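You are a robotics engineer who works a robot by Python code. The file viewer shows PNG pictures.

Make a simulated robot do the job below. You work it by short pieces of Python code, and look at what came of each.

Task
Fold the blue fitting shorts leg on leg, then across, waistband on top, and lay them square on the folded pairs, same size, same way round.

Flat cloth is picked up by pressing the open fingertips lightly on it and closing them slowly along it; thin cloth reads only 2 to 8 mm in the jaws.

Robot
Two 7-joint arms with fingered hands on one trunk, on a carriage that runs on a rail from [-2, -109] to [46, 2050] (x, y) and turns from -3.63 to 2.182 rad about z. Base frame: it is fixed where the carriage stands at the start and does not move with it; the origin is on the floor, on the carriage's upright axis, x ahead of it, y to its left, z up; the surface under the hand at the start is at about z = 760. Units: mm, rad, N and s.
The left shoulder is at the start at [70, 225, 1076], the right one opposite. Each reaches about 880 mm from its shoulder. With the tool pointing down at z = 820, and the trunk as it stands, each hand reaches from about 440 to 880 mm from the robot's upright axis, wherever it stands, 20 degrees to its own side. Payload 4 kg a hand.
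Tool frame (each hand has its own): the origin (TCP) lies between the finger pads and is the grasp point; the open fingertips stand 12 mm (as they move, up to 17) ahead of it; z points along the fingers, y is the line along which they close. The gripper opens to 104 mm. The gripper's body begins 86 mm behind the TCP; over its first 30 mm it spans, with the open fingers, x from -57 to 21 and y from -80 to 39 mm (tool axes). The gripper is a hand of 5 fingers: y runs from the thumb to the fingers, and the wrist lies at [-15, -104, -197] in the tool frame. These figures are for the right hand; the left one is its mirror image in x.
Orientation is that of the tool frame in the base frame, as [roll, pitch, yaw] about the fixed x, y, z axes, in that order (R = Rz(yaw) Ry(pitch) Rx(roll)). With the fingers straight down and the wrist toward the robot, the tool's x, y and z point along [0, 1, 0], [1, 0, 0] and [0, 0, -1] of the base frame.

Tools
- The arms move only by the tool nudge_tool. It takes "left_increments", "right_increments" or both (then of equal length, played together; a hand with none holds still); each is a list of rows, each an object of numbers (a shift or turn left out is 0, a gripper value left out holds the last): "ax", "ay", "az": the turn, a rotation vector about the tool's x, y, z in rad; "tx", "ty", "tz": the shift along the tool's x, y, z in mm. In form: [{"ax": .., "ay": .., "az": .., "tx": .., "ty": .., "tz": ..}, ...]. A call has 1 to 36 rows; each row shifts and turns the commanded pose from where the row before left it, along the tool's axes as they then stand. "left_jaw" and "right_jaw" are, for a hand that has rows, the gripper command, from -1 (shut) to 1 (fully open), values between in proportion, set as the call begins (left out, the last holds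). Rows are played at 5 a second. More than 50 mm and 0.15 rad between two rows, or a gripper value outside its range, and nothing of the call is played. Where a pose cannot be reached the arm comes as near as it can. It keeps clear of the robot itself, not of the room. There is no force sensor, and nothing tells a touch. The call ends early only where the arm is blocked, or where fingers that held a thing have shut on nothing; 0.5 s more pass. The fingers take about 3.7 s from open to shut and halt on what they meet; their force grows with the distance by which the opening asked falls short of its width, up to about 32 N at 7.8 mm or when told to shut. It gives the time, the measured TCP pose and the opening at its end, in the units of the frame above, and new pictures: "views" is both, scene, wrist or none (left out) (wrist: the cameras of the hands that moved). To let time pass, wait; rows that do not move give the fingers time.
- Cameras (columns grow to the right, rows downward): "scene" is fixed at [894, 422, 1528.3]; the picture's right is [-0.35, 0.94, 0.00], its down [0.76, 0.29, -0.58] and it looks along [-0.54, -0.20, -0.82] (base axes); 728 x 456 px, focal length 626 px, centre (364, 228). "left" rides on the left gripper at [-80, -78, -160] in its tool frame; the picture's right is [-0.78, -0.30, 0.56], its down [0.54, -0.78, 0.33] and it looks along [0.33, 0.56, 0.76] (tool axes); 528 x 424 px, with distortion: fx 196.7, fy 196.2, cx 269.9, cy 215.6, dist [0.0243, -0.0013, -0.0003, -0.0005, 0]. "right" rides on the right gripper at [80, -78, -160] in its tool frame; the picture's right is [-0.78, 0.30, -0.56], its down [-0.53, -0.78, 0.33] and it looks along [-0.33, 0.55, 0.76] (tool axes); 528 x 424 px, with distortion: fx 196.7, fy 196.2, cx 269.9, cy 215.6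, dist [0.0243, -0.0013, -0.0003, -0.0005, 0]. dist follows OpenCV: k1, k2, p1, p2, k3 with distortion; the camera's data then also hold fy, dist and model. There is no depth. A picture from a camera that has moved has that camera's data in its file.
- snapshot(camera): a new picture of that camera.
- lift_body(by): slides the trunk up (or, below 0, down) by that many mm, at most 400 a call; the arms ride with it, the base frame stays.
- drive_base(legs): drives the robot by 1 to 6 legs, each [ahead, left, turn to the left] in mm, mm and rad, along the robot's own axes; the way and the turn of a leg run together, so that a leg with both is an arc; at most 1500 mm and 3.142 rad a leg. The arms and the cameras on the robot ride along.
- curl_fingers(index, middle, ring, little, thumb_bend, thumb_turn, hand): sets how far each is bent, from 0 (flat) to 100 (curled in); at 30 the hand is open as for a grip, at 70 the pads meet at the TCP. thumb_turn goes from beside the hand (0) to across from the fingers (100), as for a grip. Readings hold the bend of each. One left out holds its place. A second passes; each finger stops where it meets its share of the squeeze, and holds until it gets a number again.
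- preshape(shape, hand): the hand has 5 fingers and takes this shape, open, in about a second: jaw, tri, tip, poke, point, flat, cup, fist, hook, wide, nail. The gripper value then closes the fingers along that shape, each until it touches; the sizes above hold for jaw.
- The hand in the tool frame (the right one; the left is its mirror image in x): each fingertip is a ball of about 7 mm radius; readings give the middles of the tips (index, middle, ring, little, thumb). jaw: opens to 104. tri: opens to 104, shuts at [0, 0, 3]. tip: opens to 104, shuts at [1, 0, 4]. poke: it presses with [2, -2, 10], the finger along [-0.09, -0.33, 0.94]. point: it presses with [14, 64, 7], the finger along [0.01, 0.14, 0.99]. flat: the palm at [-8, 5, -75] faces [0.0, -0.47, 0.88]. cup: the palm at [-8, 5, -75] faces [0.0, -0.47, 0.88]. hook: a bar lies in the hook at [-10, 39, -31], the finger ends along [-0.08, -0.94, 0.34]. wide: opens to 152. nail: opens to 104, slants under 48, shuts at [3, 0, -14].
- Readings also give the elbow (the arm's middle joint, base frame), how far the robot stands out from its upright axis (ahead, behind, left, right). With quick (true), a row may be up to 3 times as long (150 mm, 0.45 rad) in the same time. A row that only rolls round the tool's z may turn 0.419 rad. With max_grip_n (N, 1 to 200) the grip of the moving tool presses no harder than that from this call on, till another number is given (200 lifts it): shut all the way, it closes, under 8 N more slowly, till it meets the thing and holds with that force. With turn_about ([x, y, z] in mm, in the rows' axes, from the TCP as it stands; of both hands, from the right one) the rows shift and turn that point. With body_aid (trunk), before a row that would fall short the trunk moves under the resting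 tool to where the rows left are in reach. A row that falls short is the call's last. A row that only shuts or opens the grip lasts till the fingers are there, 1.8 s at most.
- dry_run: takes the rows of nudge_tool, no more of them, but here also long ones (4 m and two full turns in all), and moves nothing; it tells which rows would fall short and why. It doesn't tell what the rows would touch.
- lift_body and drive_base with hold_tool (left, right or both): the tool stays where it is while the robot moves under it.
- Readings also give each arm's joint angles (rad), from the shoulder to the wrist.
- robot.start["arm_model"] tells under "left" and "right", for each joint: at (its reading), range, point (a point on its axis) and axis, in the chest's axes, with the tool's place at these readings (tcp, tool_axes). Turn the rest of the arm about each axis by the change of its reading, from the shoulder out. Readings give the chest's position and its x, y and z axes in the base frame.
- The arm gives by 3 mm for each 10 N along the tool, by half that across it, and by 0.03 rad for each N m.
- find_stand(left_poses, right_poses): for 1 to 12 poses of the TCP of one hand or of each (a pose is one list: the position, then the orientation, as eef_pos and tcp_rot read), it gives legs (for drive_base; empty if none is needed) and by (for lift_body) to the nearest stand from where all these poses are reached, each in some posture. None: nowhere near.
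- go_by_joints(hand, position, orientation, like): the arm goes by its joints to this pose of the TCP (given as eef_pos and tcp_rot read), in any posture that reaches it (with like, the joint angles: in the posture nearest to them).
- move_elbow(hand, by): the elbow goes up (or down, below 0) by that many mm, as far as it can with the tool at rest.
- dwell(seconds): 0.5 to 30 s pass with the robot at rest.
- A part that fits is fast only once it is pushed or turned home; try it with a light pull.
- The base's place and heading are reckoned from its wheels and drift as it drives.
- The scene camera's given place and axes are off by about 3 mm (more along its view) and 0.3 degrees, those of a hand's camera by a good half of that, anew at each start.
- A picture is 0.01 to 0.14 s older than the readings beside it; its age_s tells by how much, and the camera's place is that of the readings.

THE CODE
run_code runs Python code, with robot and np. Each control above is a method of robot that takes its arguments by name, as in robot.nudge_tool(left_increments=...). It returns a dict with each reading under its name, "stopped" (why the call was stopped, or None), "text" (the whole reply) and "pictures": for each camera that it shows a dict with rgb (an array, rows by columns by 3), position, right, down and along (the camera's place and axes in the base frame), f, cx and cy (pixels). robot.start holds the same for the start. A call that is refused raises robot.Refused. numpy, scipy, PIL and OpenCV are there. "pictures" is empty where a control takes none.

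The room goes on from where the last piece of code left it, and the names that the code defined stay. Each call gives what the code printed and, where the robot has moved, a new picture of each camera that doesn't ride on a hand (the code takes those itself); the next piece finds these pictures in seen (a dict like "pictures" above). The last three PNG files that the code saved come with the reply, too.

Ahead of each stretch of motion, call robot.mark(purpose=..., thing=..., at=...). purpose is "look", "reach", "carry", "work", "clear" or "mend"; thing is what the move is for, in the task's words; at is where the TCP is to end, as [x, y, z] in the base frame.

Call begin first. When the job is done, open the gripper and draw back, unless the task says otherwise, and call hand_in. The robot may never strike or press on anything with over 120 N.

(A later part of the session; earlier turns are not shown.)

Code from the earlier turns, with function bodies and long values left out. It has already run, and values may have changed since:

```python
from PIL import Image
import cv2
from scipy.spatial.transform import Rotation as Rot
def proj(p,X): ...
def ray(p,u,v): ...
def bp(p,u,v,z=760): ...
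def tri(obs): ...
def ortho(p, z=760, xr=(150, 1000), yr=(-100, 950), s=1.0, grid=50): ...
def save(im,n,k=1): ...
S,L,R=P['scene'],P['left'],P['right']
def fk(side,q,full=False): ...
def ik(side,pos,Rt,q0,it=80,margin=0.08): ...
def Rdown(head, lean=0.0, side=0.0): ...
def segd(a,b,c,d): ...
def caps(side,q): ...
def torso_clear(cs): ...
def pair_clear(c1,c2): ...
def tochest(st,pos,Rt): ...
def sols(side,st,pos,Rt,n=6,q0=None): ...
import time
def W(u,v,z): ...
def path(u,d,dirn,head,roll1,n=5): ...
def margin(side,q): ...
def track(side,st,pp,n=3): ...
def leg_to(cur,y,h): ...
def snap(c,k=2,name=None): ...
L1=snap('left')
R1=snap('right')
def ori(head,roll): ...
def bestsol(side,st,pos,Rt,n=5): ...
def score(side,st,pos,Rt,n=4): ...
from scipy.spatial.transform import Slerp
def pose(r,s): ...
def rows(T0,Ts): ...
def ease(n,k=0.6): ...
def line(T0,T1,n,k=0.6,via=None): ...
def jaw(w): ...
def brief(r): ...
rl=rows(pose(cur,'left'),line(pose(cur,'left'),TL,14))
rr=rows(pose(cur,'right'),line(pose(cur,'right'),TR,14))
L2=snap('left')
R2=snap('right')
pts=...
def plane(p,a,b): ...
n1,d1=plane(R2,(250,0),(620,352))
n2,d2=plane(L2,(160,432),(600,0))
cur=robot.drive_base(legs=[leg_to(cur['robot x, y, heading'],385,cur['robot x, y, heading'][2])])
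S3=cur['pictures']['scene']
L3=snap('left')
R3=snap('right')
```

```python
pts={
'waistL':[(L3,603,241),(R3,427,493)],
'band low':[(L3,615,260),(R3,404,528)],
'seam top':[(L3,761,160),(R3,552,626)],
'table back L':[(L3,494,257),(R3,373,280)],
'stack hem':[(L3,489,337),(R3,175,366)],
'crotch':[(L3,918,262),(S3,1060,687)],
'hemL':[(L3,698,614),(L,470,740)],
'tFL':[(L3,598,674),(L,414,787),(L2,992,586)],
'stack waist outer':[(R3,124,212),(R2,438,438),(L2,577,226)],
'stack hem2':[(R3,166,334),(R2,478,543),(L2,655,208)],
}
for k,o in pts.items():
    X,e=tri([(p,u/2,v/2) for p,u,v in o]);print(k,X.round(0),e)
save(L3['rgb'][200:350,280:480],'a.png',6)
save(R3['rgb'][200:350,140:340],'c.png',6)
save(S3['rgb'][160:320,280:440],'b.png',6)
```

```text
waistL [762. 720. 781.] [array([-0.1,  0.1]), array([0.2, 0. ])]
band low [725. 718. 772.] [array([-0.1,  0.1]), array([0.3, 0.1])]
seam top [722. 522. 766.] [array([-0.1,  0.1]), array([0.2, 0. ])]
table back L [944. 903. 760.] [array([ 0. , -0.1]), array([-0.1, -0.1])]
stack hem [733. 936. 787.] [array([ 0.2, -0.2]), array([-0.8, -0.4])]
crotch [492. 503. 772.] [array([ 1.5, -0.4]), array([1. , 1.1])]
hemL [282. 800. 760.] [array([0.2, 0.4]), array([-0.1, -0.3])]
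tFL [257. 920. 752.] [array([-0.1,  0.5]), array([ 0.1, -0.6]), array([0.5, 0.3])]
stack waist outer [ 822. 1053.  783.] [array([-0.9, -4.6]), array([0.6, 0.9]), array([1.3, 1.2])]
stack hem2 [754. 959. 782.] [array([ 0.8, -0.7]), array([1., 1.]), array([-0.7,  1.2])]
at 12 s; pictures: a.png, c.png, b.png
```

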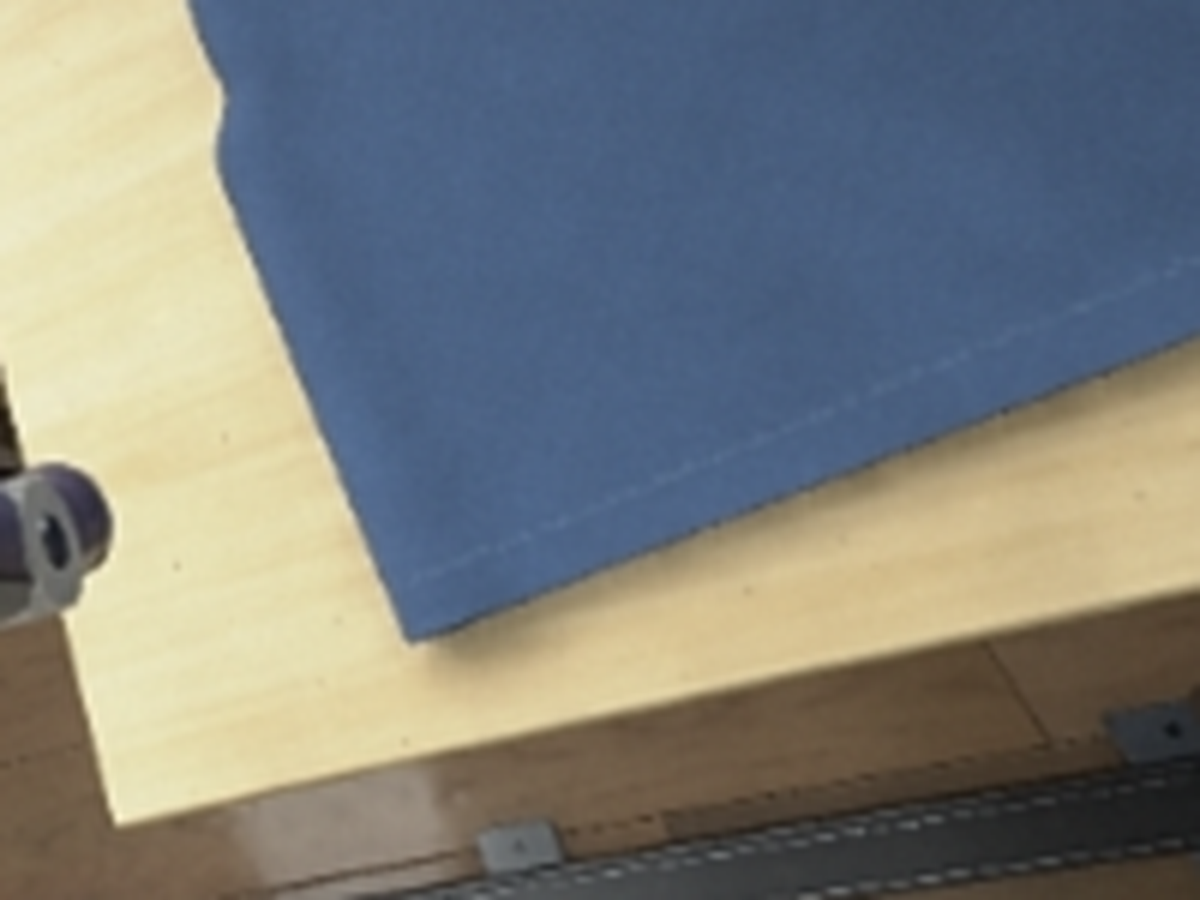

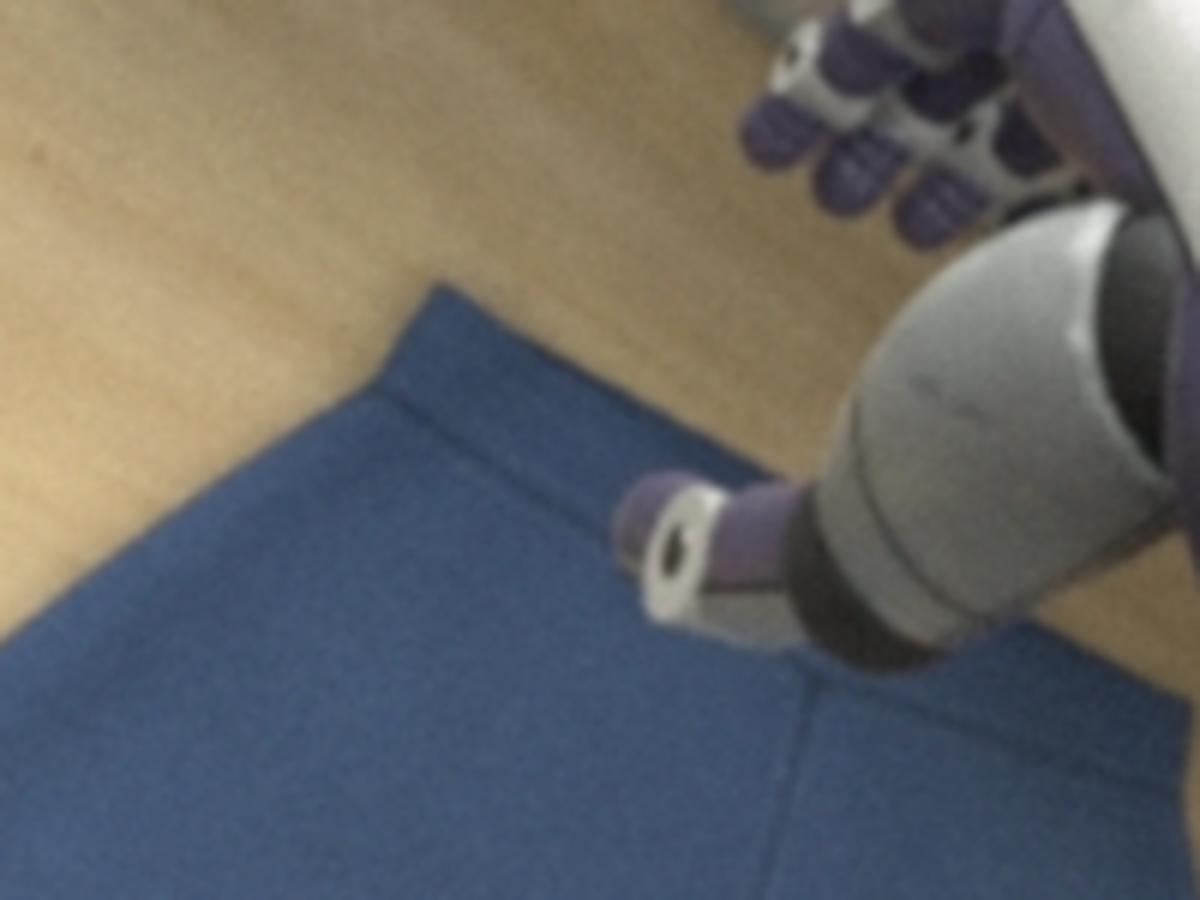

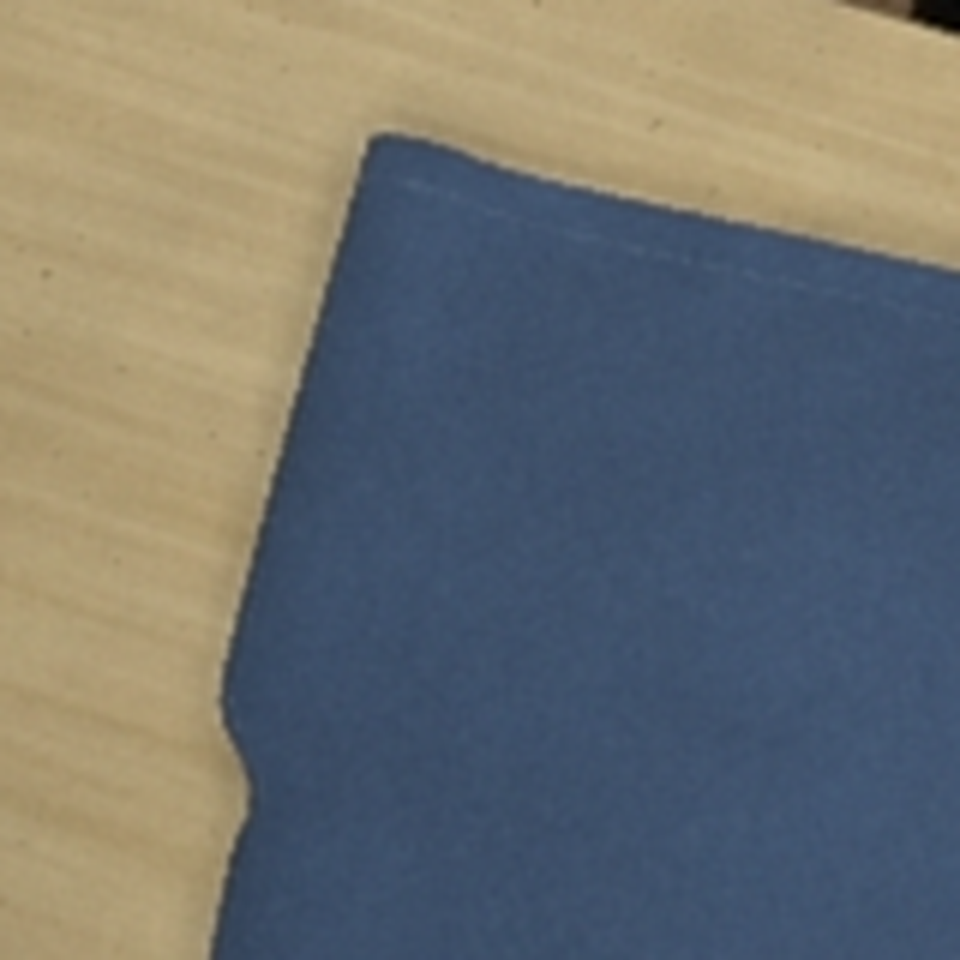

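```python
ZT=760
for z in (765,772):
    print(z,'L3 hemL',bp(L3,349,307,z).round(),'crotch',bp(L3,459,131,z).round(),'| L0',[bp(L,u/2,v/2,z)[:2].round() for u,v in ((1009,452),(707,610),(650,639),(470,740),(599,481))])
    print('   S',[bp(S,u/2,v/2,z)[:2].round() for u,v in ((685,365),(1045,448),(1140,470),(1060,687))],'R3 waistR',bp(R3,677/2,633/2,781).round(),bp(R3,676/2,666/2,772).round())
TH=np.radians(5.3);EU=np.array([np.cos(TH),np.sin(TH),0]);EV=np.array([-np.sin(TH),np.cos(TH),0]);O=np.array([494,501,0])-186*EU
def UV(X): d=np.asarray(X)-O; return np.array([d@EU,d@EV]).round(0)
for n,X in dict(hemL=bp(L3,349,307,770),seamtop=[722,522,0],waistL=[762,720,0],bandlow=[725,718,0],waistR=bp(R3,677/2,633/2,781)).items(): print(n,UV(X))
t=time.time()
for z in (1100,1160,1225):
    h=0.693;print('z',z)
    for hd in (50,70,90):
        print('  R start',hd,[(y,round(s[0],2)) for y in (385,435) for s in [score('right',(y,h,z),W(430,195,ZT+12),ori(np.radians(hd),0),5)] if s],
          'end',[(y,round(s[0],2)) for y in (35,85,135,185,235) for s in [score('right',(y,h,z),W(430,-185,ZT+35),ori(np.radians(hd),0.6),5)] if s])
    for hd in (-90,):
        print('  L start',hd,[(y,round(s[0],2)) for y in (385,435) for s in [score('left',(y,h,z),W(30,295,ZT+12),ori(np.radians(hd),0),5)] if s],
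          'end',[(y,round(s[0],2)) for y in (35,85,135,185,235) for s in [score('left',(y,h,z),W(30,-290,ZT+35),ori(np.radians(hd),0.7),5)] if s])
```

```text
765 L3 hemL [283. 799. 765.] crotch [497. 501. 765.] | L0 [array([337., 169.]), array([312., 447.]), array([308., 517.]), array([281., 795.]), array([498., 497.])]
   S [array([321., 169.]), array([300., 451.]), array([294., 521.]), array([487., 502.])] R3 waistR [794. 349. 781.] [761. 332. 772.]
772 L3 hemL [282. 797. 772.] crotch [493. 505. 772.] | L0 [array([336., 172.]), array([312., 446.]), array([307., 515.]), array([281., 789.]), array([494., 495.])]
   S [array([326., 171.]), array([305., 451.]), array([300., 520.]), array([491., 502.])] R3 waistR [794. 349. 781.] [761. 332. 772.]
hemL [  3. 315.]
seamtop [415.  -0.]
waistL [473. 193.]
bandlow [436. 195.]
waistR [ 471. -179.]
z 1100
  R start 50 [(385, np.float64(0.18)), (435, np.float64(0.28))] end [(35, np.float64(0.12)), (85, np.float64(0.39)), (135, np.float64(0.15)), (185, np.float64(0.11)), (235, np.float64(0.21))]
  R start 70 [] end [(35, np.float64(0.09)), (85, np.float64(0.08)), (135, np.float64(0.63)), (185, np.float64(0.16)), (235, np.float64(0.12))]
  R start 90 [] end [(85, np.float64(0.13)), (135, np.float64(0.15)), (185, np.float64(0.13)), (235, np.float64(0.18))]
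  L start -90 [(385, np.float64(0.76)), (435, np.float64(0.67))] end [(35, np.float64(0.29)), (85, np.float64(0.16))]
z 1160
  R start 50 [(385, np.float64(0.12)), (435, np.float64(0.18))] end [(35, np.float64(0.25)), (85, np.float64(0.35)), (135, np.float64(0.35)), (185, np.float64(0.35)), (235, np.float64(0.29))]
  R start 70 [] end [(35, np.float64(0.3)), (85, np.float64(0.25)), (135, np.float64(0.36)), (185, np.float64(0.2)), (235, np.float64(0.23))]
  R start 90 [] end [(135, np.float64(0.2)), (185, np.float64(0.16)), (235, np.float64(0.28))]
  L start -90 [(385, np.float64(0.69)), (435, np.float64(0.83))] end [(35, np.float64(0.29)), (85, np.float64(0.17))]
z 1225
  R start 50 [(435, np.float64(0.13))] end [(35, np.float64(0.4)), (85, np.float64(0.52)), (135, np.float64(0.46)), (185, np.float64(0.43)), (235, np.float64(0.51))]
  R start 70 [] end [(135, np.float64(0.31)), (185, np.float64(0.33)), (235, np.float64(0.42))]
  R start 90 [] end []
  L start -90 [(385, np.float64(0.86)), (435, np.float64(0.85))] end [(35, np.float64(0.28)), (85, np.float64(0.17))]
at 12 s; pictures: none, as the robot has not moved
```

```python
def ori2(head,roll,lean):
    # lean>0: wrist toward the robot (-u); roll>0: wrist toward -v
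    return Rot.from_rotvec(EU*roll).as_matrix()@Rot.from_rotvec(-EV*lean).as_matrix()@Rdown(TH+head)
print(ori2(np.radians(80),0,0.3).round(2))
for z in (1160,1225):
  h=0.693;print('z',z)
  for lean in (0.2,0.35):
    for hd in (55,70,85):
        print('  R',lean,hd,[(y,float(round(s[0],2))) for y in (386,) for s in [score('right',(y,h,z),W(430,195,ZT+12),ori2(np.radians(hd),0,lean),8)] if s],
          'end',[(y,float(round(s[0],2))) for y in (60,85,110) for s in [score('right',(y,h,z),W(430,-185,ZT+35),ori2(np.radians(hd),0.6,lean),8)] if s])
  for roll in (0.3,0.5,0.7):
    for hd in (-90,-70):
        print('  L end',roll,hd,[(y,float(round(s[0],2)),s[1].round(1)) for y in (85,) for s in [score('left',(y,h,z),W(30,-300,ZT+35),ori(np.radians(hd),roll),8)] if s])
```

```text
[[-0.95  0.07  0.29]
 [ 0.09  1.    0.03]
 [-0.29  0.05 -0.96]]
z 1160
  R 0.2 55 [(386, 0.42)] end [(60, 0.51), (85, 0.51), (110, 1.08)]
  R 0.2 70 [] end [(60, 0.39), (85, 0.55), (110, 0.57)]
  R 0.2 85 [] end [(60, 0.37), (85, 0.39), (110, 0.4)]
  R 0.35 55 [(386, 0.31)] end [(60, 0.29), (85, 0.31), (110, 0.3)]
  R 0.35 70 [(386, 0.28)] end [(60, 0.34), (85, 0.34), (110, 0.32)]
  R 0.35 85 [] end [(60, 0.43), (85, 0.41), (110, 0.31)]
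  L end 0.3 -90 [(85, 0.37, array([ 1.1, -0. , -1.6,  1.6,  1.3, -1.3, -0.6]))]
  L end 0.3 -70 [(85, 0.42, array([ 1.1,  0. , -1.6,  1.7,  1. , -1.3, -0.2]))]
  L end 0.5 -90 [(85, 0.26, array([ 1.1, -0.1, -1.6,  1.5,  1.2, -1.5, -0.5]))]
  L end 0.5 -70 [(85, 0.31, array([ 1.1, -0.1, -1.6,  1.7,  0.9, -1.5, -0.1]))]
  L end 0.7 -90 [(85, 0.15, array([ 1.1, -0.3, -1.6,  1.5,  1. , -1.7, -0.5]))]
  L end 0.7 -70 [(85, 0.19, array([ 1. , -0.2, -1.6,  1.6,  0.8, -1.7, -0.2]))]
z 1225
  R 0.2 55 [(386, 0.28)] end [(60, 0.59), (85, 0.57), (110, 0.56)]
  R 0.2 70 [] end [(60, 0.42), (85, 0.45), (110, 0.56)]
  R 0.2 85 [] end [(85, 0.29), (110, 0.31)]
  R 0.35 55 [(386, 0.2)] end [(60, 0.33), (85, 0.24), (110, 0.23)]
  R 0.35 70 [(386, 0.16)] end [(60, 0.32), (85, 0.37), (110, 0.27)]
  R 0.35 85 [] end [(60, 0.4), (85, 0.62), (110, 0.33)]
  L end 0.3 -90 [(85, 0.36, array([ 1. , -0. , -1.7,  1.5,  1.3, -1.2, -0.7]))]
  L end 0.3 -70 [(85, 0.42, array([ 1. ,  0. , -1.6,  1.6,  1. , -1.2, -0.2]))]
  L end 0.5 -90 [(85, 0.26, array([ 1. , -0.1, -1.6,  1.4,  1.1, -1.4, -0.6]))]
  L end 0.5 -70 [(85, 0.32, array([ 0.9, -0.1, -1.5,  1.6,  0.7, -1.4, -0.2]))]
  L end 0.7 -90 [(85, 0.15, array([ 0.9, -0.3, -1.6,  1.3,  0.9, -1.6, -0.6]))]
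  L end 0.7 -70 [(85, 0.2, array([ 0.9, -0.2, -1.6,  1.5,  0.7, -1.6, -0.2]))]
at 12 s; pictures: none, as the robot has not moved
```

```python
cur=robot.lift_body(by=-55)
RL=ori(np.radians(-90),0);RR=ori2(np.radians(60),0,0.22)
TL=(W(28,315-40+28,812),RL)
c60=np.array([0.5,0.866]);e=np.array([425,200])-12*c60
TR=(W(e[0],e[1],812),RR)
rl=rows(pose(cur,'left'),line(pose(cur,'left'),TL,15));rr=rows(pose(cur,'right'),line(pose(cur,'right'),TR,15))
d=robot.dry_run(left_increments=rl,right_increments=rr);print(d['text'],TL[0],TR[0])
if d['text'].startswith('every'):
    cur=robot.nudge_tool(left_increments=rl,right_increments=rr,left_jaw=jaw(43),right_jaw=jaw(43));brief(cur)
    L4=snap('left');R4=snap('right')
```

```text
every row is in reach
left fingertips at the last pose, as now bent (base frame): [[306.0, 755.0, 807.0], [323.0, 755.0, 807.0], [339.0, 756.0, 811.0], [354.0, 756.0, 823.0], [306.0, 824.0, 808.0]]
right fingertips at the last pose, as now bent (base frame): [[718.0, 746.0, 809.0], [733.0, 739.0, 812.0], [746.0, 733.0, 819.0], [758.0, 728.0, 834.0], [695.0, 681.0, 804.0]] [308.68720969 788.11003073 812.        ] [708.48965233 711.31971545 812.        ]
t 17.3 stopped None base [10.6, 387.9, 0.69] chest [8.7, 387.5, 1170.9]
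left [309.0, 789.1, 810.8] [3.136, 0.0, 0.092] w 43.5 bend [53.0, 53.0, 53.0, 53.0, 53.0, 100.0]
   tips [[-6.3, 29.4, 4.0], [10.6, 28.8, 3.1], [26.9, 28.1, 0.8], [41.8, 31.2, -13.0], [0.2, -29.9, 4.0]]
   q [0.876, 0.552, -0.977, 1.466, 1.623, -1.583, -1.431] elbow [-6.0, 883.0, 989.0]
right [708.6, 711.9, 810.4] [3.028, 0.187, 2.7] w 42.9 bend [53.0, 53.0, 53.0, 53.0, 53.0, 100.0]
   tips [[6.1, 29.2, 4.0], [-10.9, 28.7, 3.8], [-27.2, 29.9, -0.3], [-41.7, 32.0, -12.3], [0.1, -29.5, 2.9]]
   q [1.297, 0.559, -1.639, 1.121, -2.143, 0.581, -2.772] elbow [532.0, 319.0, 1089.0]
at 17 s; pictures: scene, left.png, right.png
```

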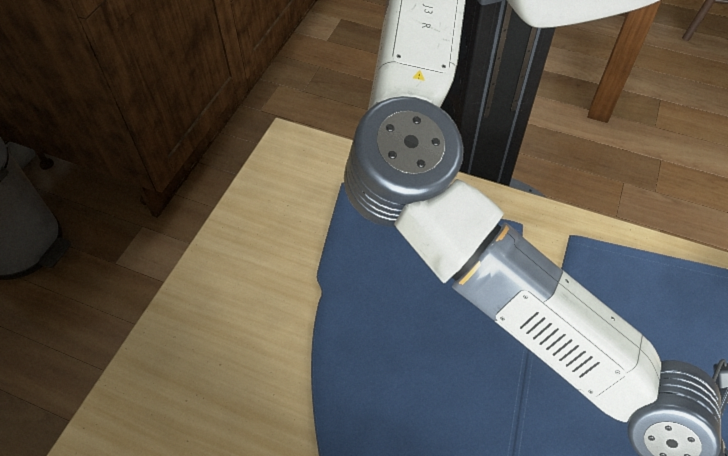

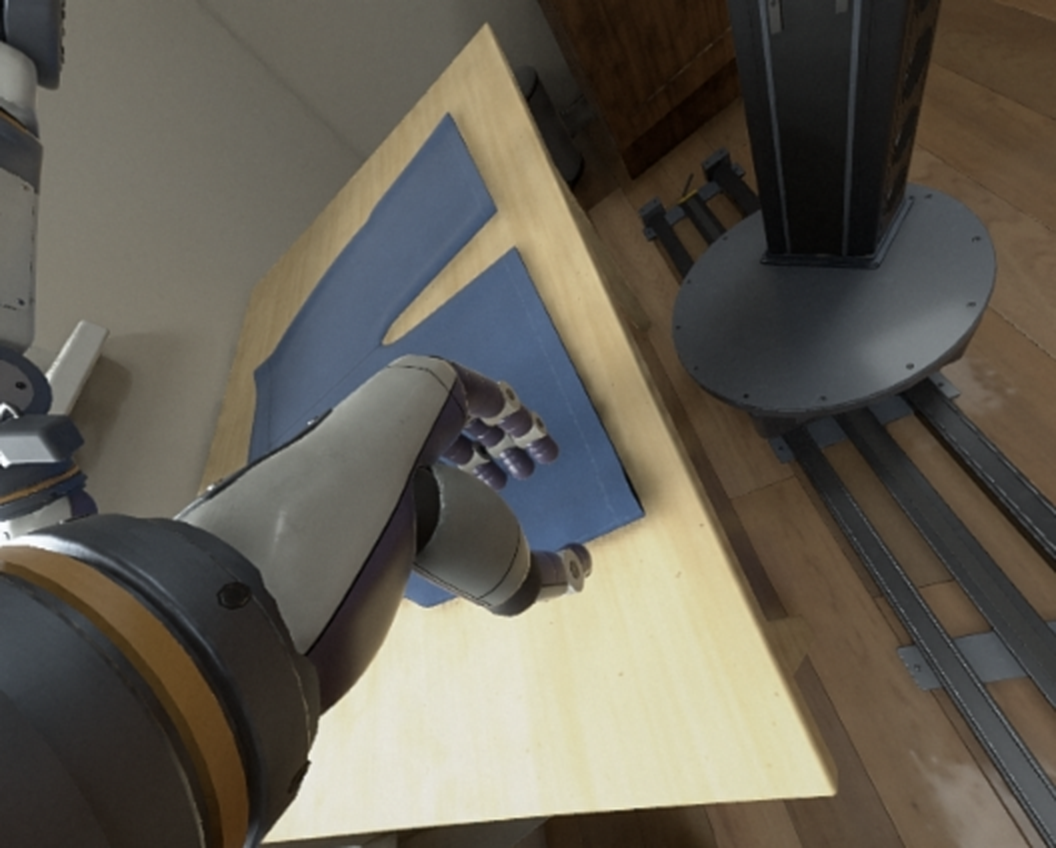

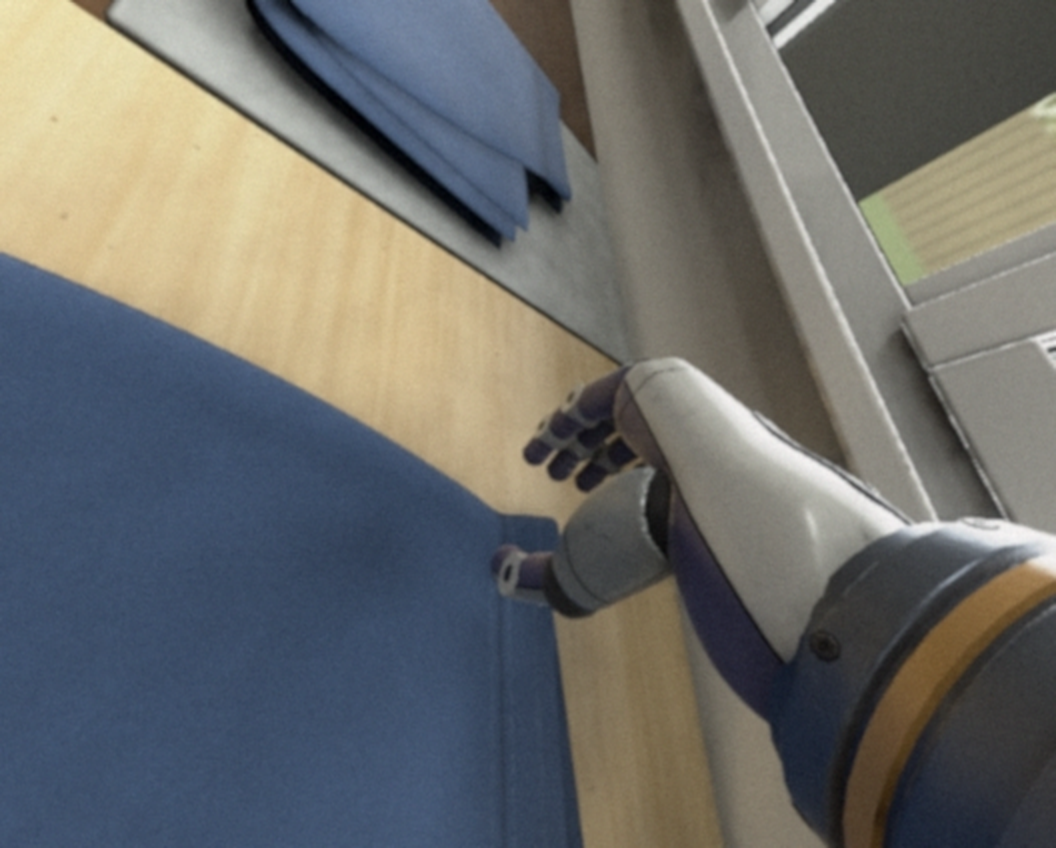

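```python
def tips(r,s):
    p,Rm=pose(r,s); return p+np.array(r[s+'_fingertips'])@Rm.T
def orthotips(p,r,s,z,c,half=110,k=3.5):
    xr=(int(c[0]-half),int(c[0]+half));yr=(int(c[1]-half),int(c[1]+half))
    im=ortho(p,z,xr,yr,k,20).copy()
    for t in tips(r,s): cv2.circle(im,(int((yr[1]-t[1])*k),int((xr[1]-t[0])*k)),int(7*k),(255,255,0),1)
    return im
save(np.hstack([orthotips(L4,cur,'left',770,(330,790)),orthotips(R4,cur,'right',770,(700,710))]),'a.png')
pts={'tFL':[(L4,837,795),(L3,598,674)],'hemL':[(L4,644,515),(L3,698,614)],'crotch':[(L4,386,344),(L3,918,262)],
'bandlow':[(R4,501,514),(R3,404,528),(L3,615,260)],'waistL':[(R4,556,518),(R3,427,493),(L3,603,241)],'tFR':[(L4,486,24),(S,552,236)],'hemR':[(L4,449,112),(S,685,365)],'hemLi':[(L4,516,245),(S,1140,470)],'speck':[(L4,678,574),(L3,2*(280+177/6),2*(200+566/6))]}
for k,o in pts.items():
    X,e=tri([(p,u/2,v/2) for p,u,v in o]);print(k,X.round(0),e)
print(tips(cur,'left').round(),tips(cur,'right').round())
```

```text
tFL [256. 918. 753.] [array([-1.7,  2.3]), array([0.8, 0.9])]
hemL [282. 799. 764.] [array([-0.8,  0.7]), array([0.5, 0.6])]
crotch [500. 496. 755.] [array([-0.8,  0.8]), array([1.7, 0.5])]
bandlow [726. 718. 770.] [array([ 1. , -0.6]), array([0.3, 0.1]), array([0.3, 0.4])]
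waistL [764. 718. 778.] [array([ 0.2, -1.7]), array([ 0.7, -0.1]), array([0.6, 0.2])]
tFR [235.  12. 763.] [array([ 0.1, -2.7]), array([-0.2,  3.3])]
hemR [330. 173. 770.] [array([ 0. , -2.1]), array([0.1, 3. ])]
hemLi [299. 522. 766.] [array([ 0.3, -2. ]), array([0.5, 2.2])]
speck [292. 841. 805.] [array([-28.3,  15.2]), array([ 8.5, 14.2])]
[[305. 759. 807.]
 [322. 761. 808.]
 [338. 764. 810.]
 [353. 762. 824.]
 [306. 819. 807.]] [[716. 741. 809.]
 [731. 733. 812.]
 [745. 728. 819.]
 [756. 723. 834.]
 [697. 685. 804.]]
at 17 s; pictures: a.png
```

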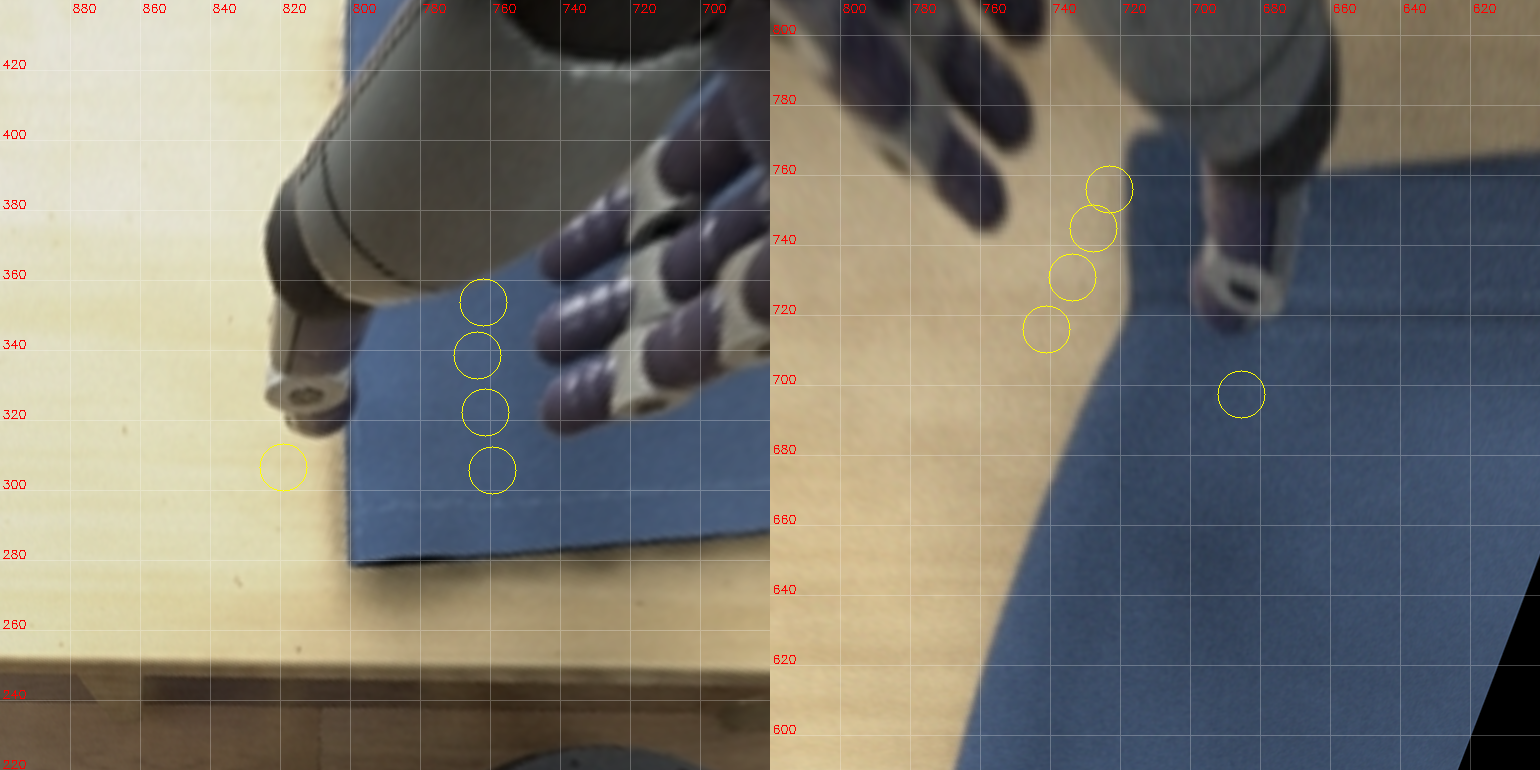

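```python
RRp=Rdown(TH+np.radians(58))@Rot.from_euler('y',-0.17).as_matrix()
print(RRp.round(2))
pR=pose(cur,'right')[0]
print((np.array(cur['right_fingertips'])@RRp.T).round(0))
def rollR(R0,a): return Rot.from_rotvec(EU*a).as_matrix()@R0
G=270
def foldpath(PL,PR,RL0,RR0,G=270):
    (ul,vl),(ur,vr)=PL,PR
    a=G/2
    L1_=(W(ul,a,ZT+185),rollR(RL0,0.25));R1_=(W(ur,a,ZT+80),rollR(RR0,0.15))
    off=np.array([0.0222*G,G,0]) # world -> carriage frame after the glide
    L3_=(W(ul,-(vl-8),ZT+32)+off,rollR(RL0,0.55));R3_=(W(ur,-(vr-8),ZT+32)+off,rollR(RR0,0.5))
    return L1_,R1_,L3_,R3_
a,b,c,d_=foldpath((28,283),(409,172),RL,RRp)
TL0=(W(28,283,770),RL);TR0=(W(409,172,770),RRp)
rl=rows(pose(cur,'left'),[TL0]+line(TL0,a,6)+line(a,c,8));rr=rows(pose(cur,'right'),[TR0]+line(TR0,b,6)+line(b,d_,8))
d=robot.dry_run(left_increments=rl,right_increments=rr);print(d['text']);print(d.keys())
```

```text
[[-0.88  0.45  0.15]
 [ 0.44  0.89 -0.08]
 [-0.17  0.   -0.99]]
[[  8.  28.  -5.]
 [ 23.  21.  -2.]
 [ 37.  15.   5.]
 [ 49.  11.  19.]
 [-13. -27.  -3.]]
every row is in reach
left fingertips at the last pose, as now bent (base frame): [[365.0, 460.0, 772.0], [382.0, 461.0, 772.0], [398.0, 461.0, 775.0], [413.0, 454.0, 784.0], [366.0, 510.0, 804.0]]
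right fingertips at the last pose, as now bent (base frame): [[745.0, 656.0, 801.0], [760.0, 648.0, 799.0], [775.0, 640.0, 802.0], [787.0, 630.0, 812.0], [724.0, 607.0, 778.0]]
dict_keys(['stopped', 'text', 'every row is in reach', 'left fingertips at the last pose, as now bent (base frame)', 'right fingertips at the last pose, as now bent (base frame)', 'pictures'])
at 17 s; pictures: scene
```

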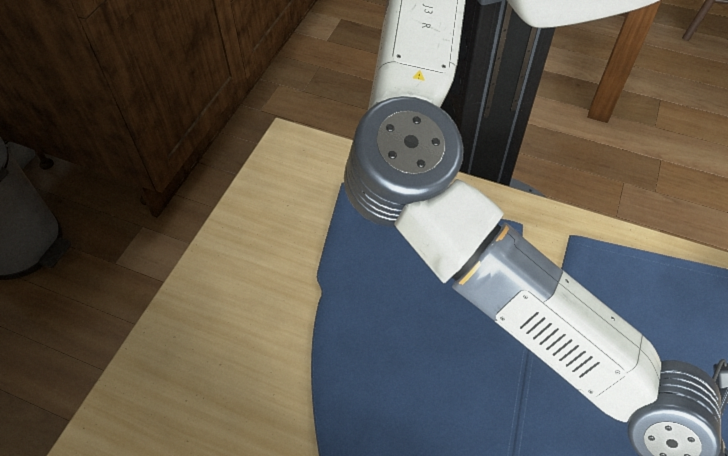

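```python
RLp=rollR(RL,-0.035)
CL=(W(28,301,771),RLp);CR=(W(419,188,772),RRp)
def slowline(T0,T1,n):
    sl=Slerp([0,1],Rot.from_matrix([T0[1],T1[1]]));out=[]
    for f in 1-(1-np.arange(1,n+1)/n)**1.8:
        g=min(1,f*1.4); p=T0[0]+(T1[0]-T0[0])*np.array([g,g,f]); out.append((p,sl(g).as_matrix()))
    return out
rl=rows(pose(cur,'left'),slowline(pose(cur,'left'),CL,7));rr=rows(pose(cur,'right'),slowline(pose(cur,'right'),CR,7))
cur=robot.nudge_tool(left_increments=rl,right_increments=rr);brief(cur);print(CL[0],CR[0])
print(tips(cur,'left').round(1),tips(cur,'right').round(1))
def crop(p,box=(200,170,380,340),k=4.2):
    im=Image.fromarray(p['rgb']).crop(box);return np.array(im.resize((int(im.width*k),int(im.height*k)),Image.LANCZOS))
def both(name='a.png'):
    l=snap('left',0);r=snap('right',0)
    save(np.hstack([crop(l,(190,170,370,340)),crop(r,(160,170,340,340))]),name);return l,r
L5,R5=both()
```

```text
t 19.0 stopped None base [10.6, 387.9, 0.69] chest [8.2, 387.1, 1171.0]
left [309.1, 786.3, 772.9] [3.11, 0.002, 0.092] w 43.5 bend [53.0, 53.0, 53.0, 53.0, 53.0, 100.0]
   tips [[-6.3, 29.4, 4.0], [10.6, 28.8, 3.1], [26.9, 28.1, 0.8], [41.8, 31.2, -13.0], [0.2, -29.9, 4.0]]
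   q [0.827, 0.525, -0.988, 1.386, 1.606, -1.543, -1.513] elbow [-5.0, 872.0, 974.0]
right [708.0, 709.2, 773.6] [-3.14, 0.173, 2.678] w 42.9 bend [53.0, 53.0, 53.0, 53.0, 53.0, 100.0]
   tips [[6.1, 29.2, 4.0], [-10.9, 28.7, 3.8], [-27.2, 29.9, -0.3], [-41.7, 32.0, -12.3], [0.1, -29.5, 2.9]]
   q [1.271, 0.461, -1.655, 0.955, -2.019, 0.632, -2.871] elbow [521.0, 349.0, 1077.0]
[308.87195087 786.11858134 771.        ] [708.63818424 709.71859013 772.        ]
[[305.5 756.3 769.8]
 [322.3 758.5 770.7]
 [338.5 760.8 772.9]
 [353.6 759.5 786.8]
 [306.6 816.  768. ]] [[716.3 737.7 768.6]
 [731.  729.8 771.7]
 [745.3 724.  778.5]
 [757.2 720.4 792.8]
 [695.2 682.6 770.8]]
at 19 s; pictures: scene, a.png
```

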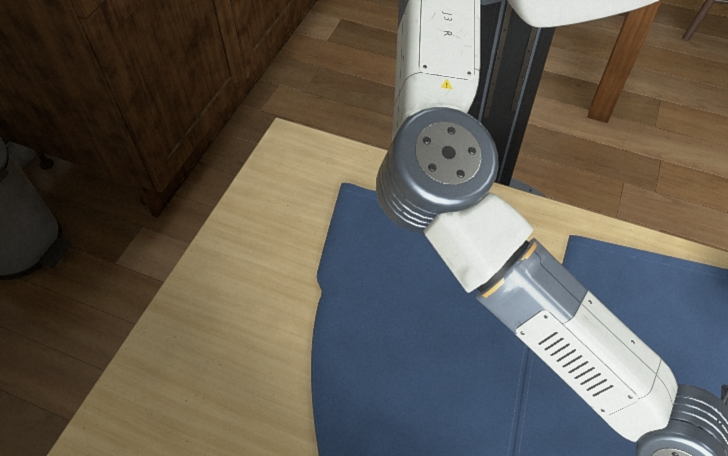

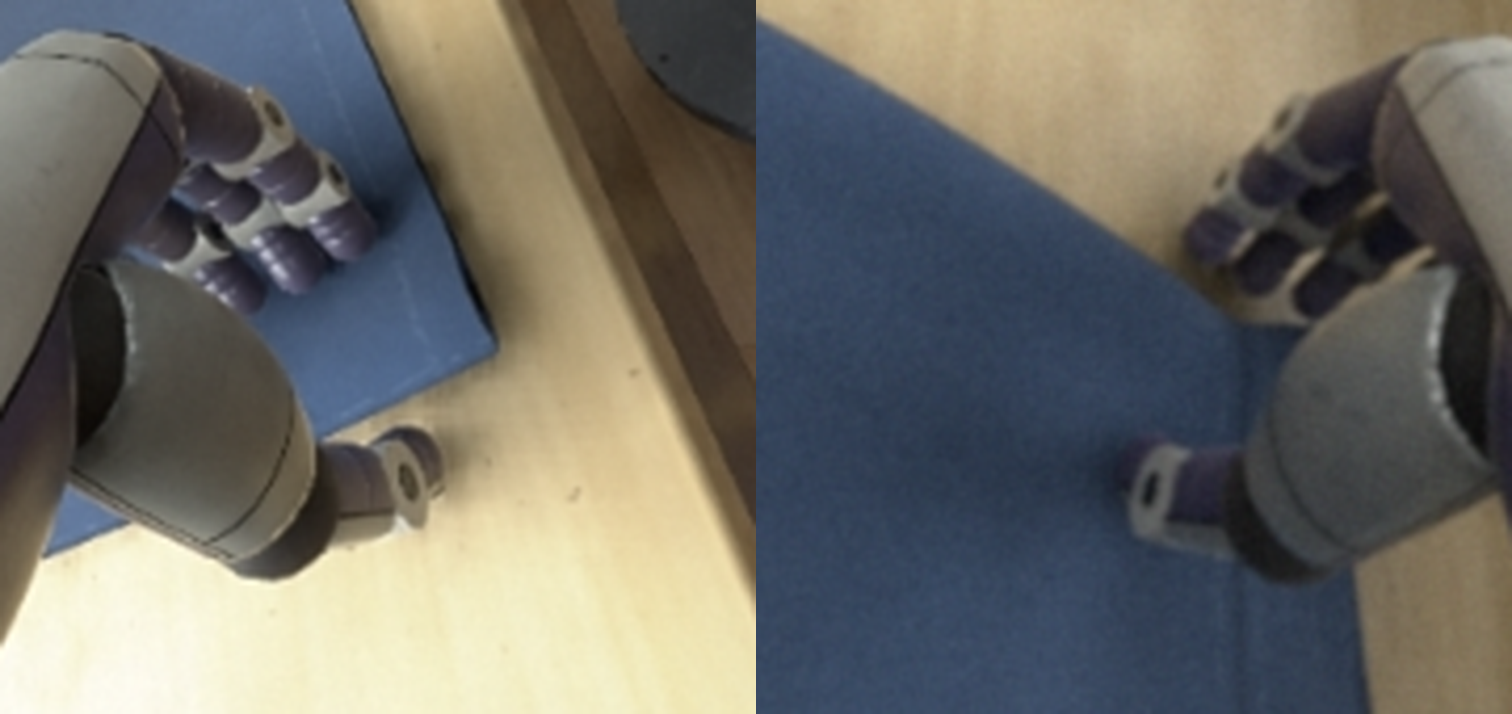

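```python
def sweep(pa,pb,xr,yr,zs,s=1.0):
    out=[]
    for z in zs:
        ims=[]
        for p in(pa,pb):
            g=ortho(p,z,xr,yr,s,0).astype(np.float32)[...,2]; g=cv2.GaussianBlur(g,(0,0),1.5*s)-cv2.GaussianBlur(g,(0,0),6*s); ims.append(g/g.std())
        out.append(round(float((ims[0]*ims[1]).mean()),2))
    return dict(zip(zs,out))
zs=list(range(748,772,2))
print(sweep(L3,L5,(265,345),(830,895),zs));print(sweep(L3,L4,(265,345),(830,895),zs))
print(sweep(R3,R5,(600,740),(790,890),zs));print(sweep(L3,R5,(600,740),(790,890),zs))
save(np.hstack([ortho(p,758,(240,400),(780,930),3,20) for p in (L3,L4,L5)]),'a.png')
```

```text
{748: 0.32, 750: 0.23, 752: 0.18, 754: 0.14, 756: 0.09, 758: 0.04, 760: 0.01, 762: -0.03, 764: -0.06, 766: -0.06, 768: -0.03, 770: -0.0}
{748: 0.39, 750: 0.26, 752: 0.19, 754: 0.13, 756: 0.09, 758: 0.04, 760: 0.0, 762: -0.03, 764: -0.05, 766: -0.06, 768: -0.05, 770: -0.02}
{748: 0.22, 750: 0.39, 752: 0.56, 754: 0.72, 756: 0.83, 758: 0.88, 760: 0.85, 762: 0.74, 764: 0.58, 766: 0.39, 768: 0.21, 770: 0.05}
{748: 0.12, 750: -0.03, 752: -0.18, 754: -0.32, 756: -0.43, 758: -0.47, 760: -0.43, 762: -0.3, 764: -0.11, 766: 0.09, 768: 0.29, 770: 0.27}
at 19 s; pictures: a.png
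```

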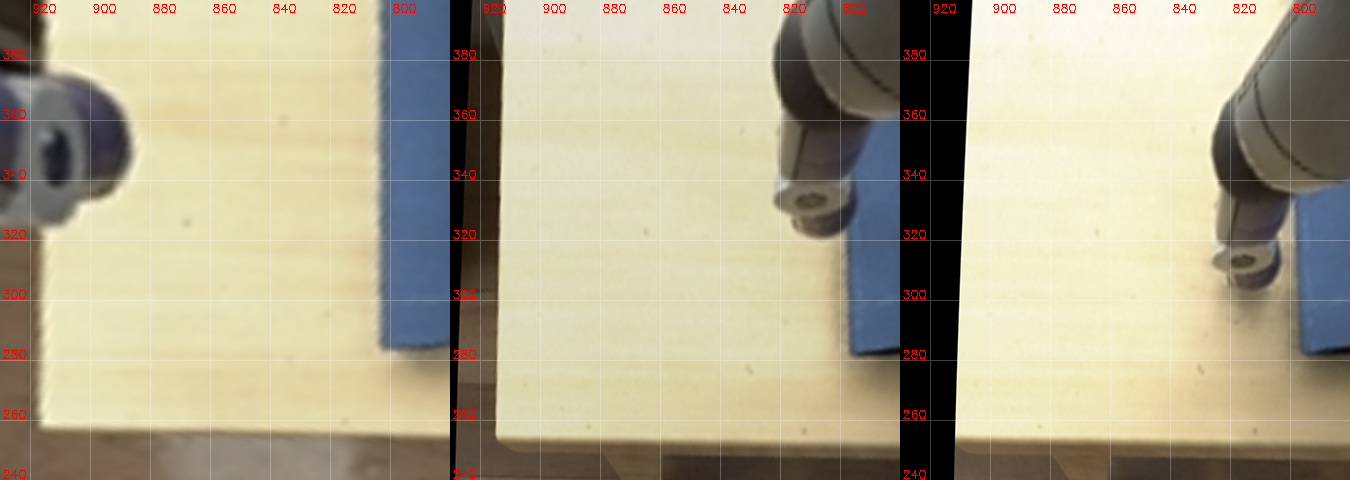

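```python
def shift(T,d): return (T[0]+np.asarray(d,float),T[1])
def go(TsL=None,TsR=None,**kw):
    global cur,CL,CR
    a={}
    if TsL is not None: a['left_increments']=rows(CL,TsL)
    if TsR is not None: a['right_increments']=rows(CR,TsR)
    cur=robot.nudge_tool(**a,**kw)
    if TsL is not None: CL=TsL[-1]
    if TsR is not None: CR=TsR[-1]
    if cur['stopped']: print('STOPPED',cur['stopped'])
    return cur
CL=shift(CL,[0,0,1.2]);CR=shift(CR,[0,0,1.6])
go([shift(CL,[0,0,-3.5])],[shift(CR,[0,0,-3.5])]);brief(cur);print(CL[0],CR[0])
dl=CL[1][:,1]*np.array([1,1,0]);dr=-CR[1][:,1]*np.array([1,1,0])
fs=np.r_[np.linspace(0,1,8)[1:],1,1,1]
go([shift(CL,dl*19*f) for f in fs],[shift(CR,dr*19*f) for f in fs],left_jaw=-1,right_jaw=-1);brief(cur);print(CL[0],CR[0])
L6,R6=both()
```

```text
t 19.6 stopped None base [10.6, 387.9, 0.69] chest [7.2, 386.2, 1171.1]
left [309.2, 785.7, 772.7] [3.114, 0.0, 0.093] w 44.2 bend [54.0, 54.0, 53.0, 53.0, 52.0, 100.0]
   tips [[-5.7, 28.0, 3.6], [11.0, 28.5, 4.2], [26.9, 28.1, 0.8], [41.8, 31.2, -13.0], [0.2, -29.9, 4.0]]
   q [0.827, 0.524, -0.988, 1.384, 1.602, -1.541, -1.515] elbow [-4.0, 872.0, 974.0]
right [707.8, 709.6, 773.2] [3.138, 0.173, 2.677] w 43.2 bend [53.0, 53.0, 53.0, 53.0, 53.0, 100.0]
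   tips [[6.1, 29.2, 4.0], [-10.9, 28.7, 3.8], [-27.2, 29.9, -0.3], [-41.7, 32.0, -12.3], [-0.6, -29.5, 3.1]]
   q [1.267, 0.457, -1.655, 0.948, -2.021, 0.627, -2.871] elbow [521.0, 350.0, 1076.0]
[308.87195087 786.11858134 768.7       ] [708.63818424 709.71859013 770.1       ]
t 22.1 stopped None base [10.6, 387.9, 0.69] chest [7.4, 387.0, 1170.9]
left [311.1, 766.8, 771.7] [3.11, -0.002, 0.093] w 3.8 bend [72.0, 72.0, 72.0, 72.0, 62.0, 100.0]
   tips [[-5.9, -1.5, 2.6], [10.9, -1.3, 2.3], [27.6, -0.2, 1.1], [42.3, 1.7, -12.4], [0.7, -14.9, 1.6]]
   q [0.812, 0.513, -0.995, 1.428, 1.59, -1.522, -1.47] elbow [-4.0, 868.0, 969.0]
right [698.3, 694.3, 773.2] [3.142, 0.171, 2.677] w 0.0 bend [70.0, 70.0, 72.0, 72.0, 70.0, 100.0]
   tips [[7.1, 3.1, 4.8], [-9.9, 4.1, 5.2], [-27.6, 0.3, 0.0], [-41.5, 1.6, -12.2], [-1.6, -9.9, 4.1]]
   q [1.269, 0.522, -1.665, 1.061, -2.082, 0.641, -2.793] elbow [527.0, 329.0, 1078.0]
[310.62591717 767.21139863 768.7       ] [700.10112326 692.74453376 770.1       ]
at 23 s; pictures: scene, a.png
```

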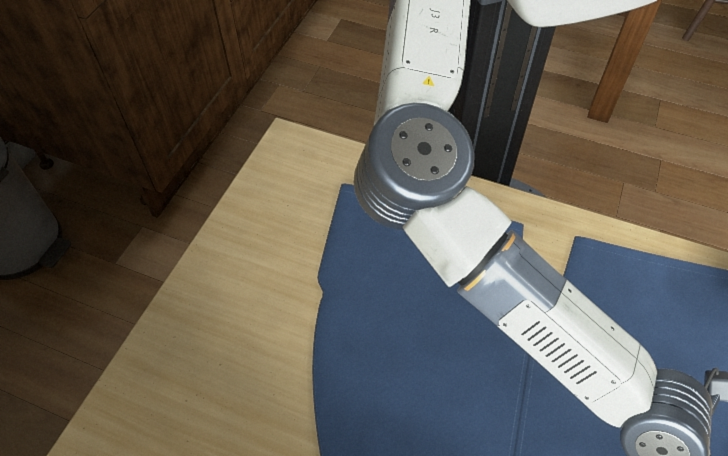

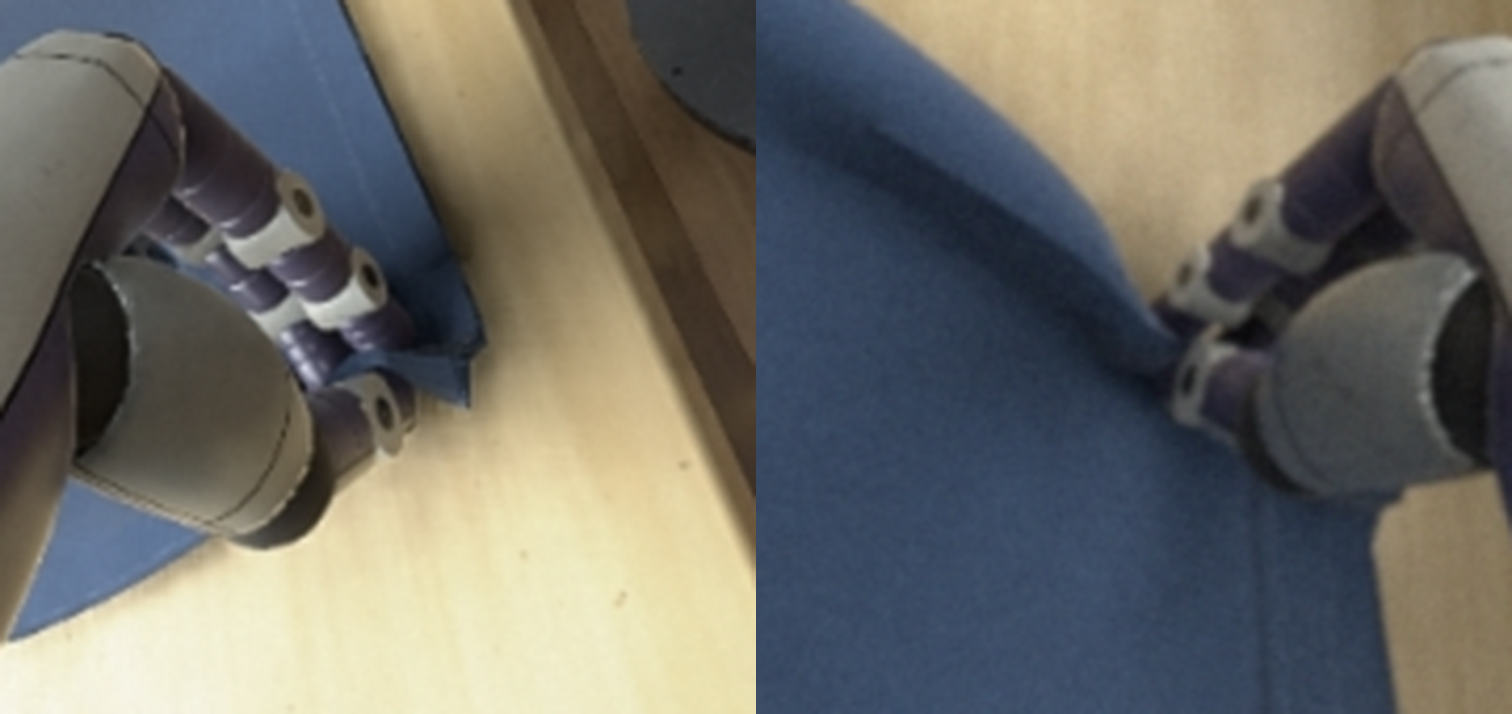

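```python
print(UV(tips(cur,'left')[[0,1,4]].mean(0)),UV(tips(cur,'right')[[0,1,4]].mean(0)),UV(CL[0]),UV(CR[0]))
robot.mark(purpose='work',thing='fold the blue shorts leg on leg',at=[362,212,792])
A1=(W(28,245,ZT+70),rollR(RL,0.05));B1=(W(410,158,ZT+50),rollR(RRp,0.05))
go(line(CL,A1,5,via=CL[0]+[0,0,30]),line(CR,B1,5,via=CR[0]+[0,0,20]));brief(cur)
L7=snap('left');R7=snap('right')
```

```text
[ 30. 287.] [409. 172.] [ 28. 282.] [409. 172.]
t 24.8 stopped None base [10.6, 387.9, 0.69] chest [8.7, 387.4, 1170.6]
left [314.2, 730.4, 829.0] [-3.089, 0.005, 0.089] w 0.0 bend [71.0, 72.0, 72.0, 72.0, 64.0, 100.0]
   tips [[-5.4, 0.4, 2.7], [12.0, -1.8, 3.0], [27.6, -0.2, 1.1], [42.3, 1.7, -12.4], [0.1, -13.2, 2.3]]
   q [0.888, 0.51, -1.026, 1.637, 1.555, -1.553, -1.218] elbow [8.0, 877.0, 986.0]
right [702.2, 679.0, 808.9] [3.101, 0.146, 2.67] w 0.0 bend [68.0, 69.0, 72.0, 72.0, 70.0, 100.0]
   tips [[1.4, 3.2, 4.4], [-11.6, 4.8, 7.3], [-27.6, 0.3, 0.0], [-41.5, 1.6, -12.2], [-5.0, -8.1, 3.1]]
   q [1.309, 0.628, -1.646, 1.201, -2.084, 0.658, -2.765] elbow [537.0, 296.0, 1095.0]
at 25 s; pictures: scene, left.png, right.png
```

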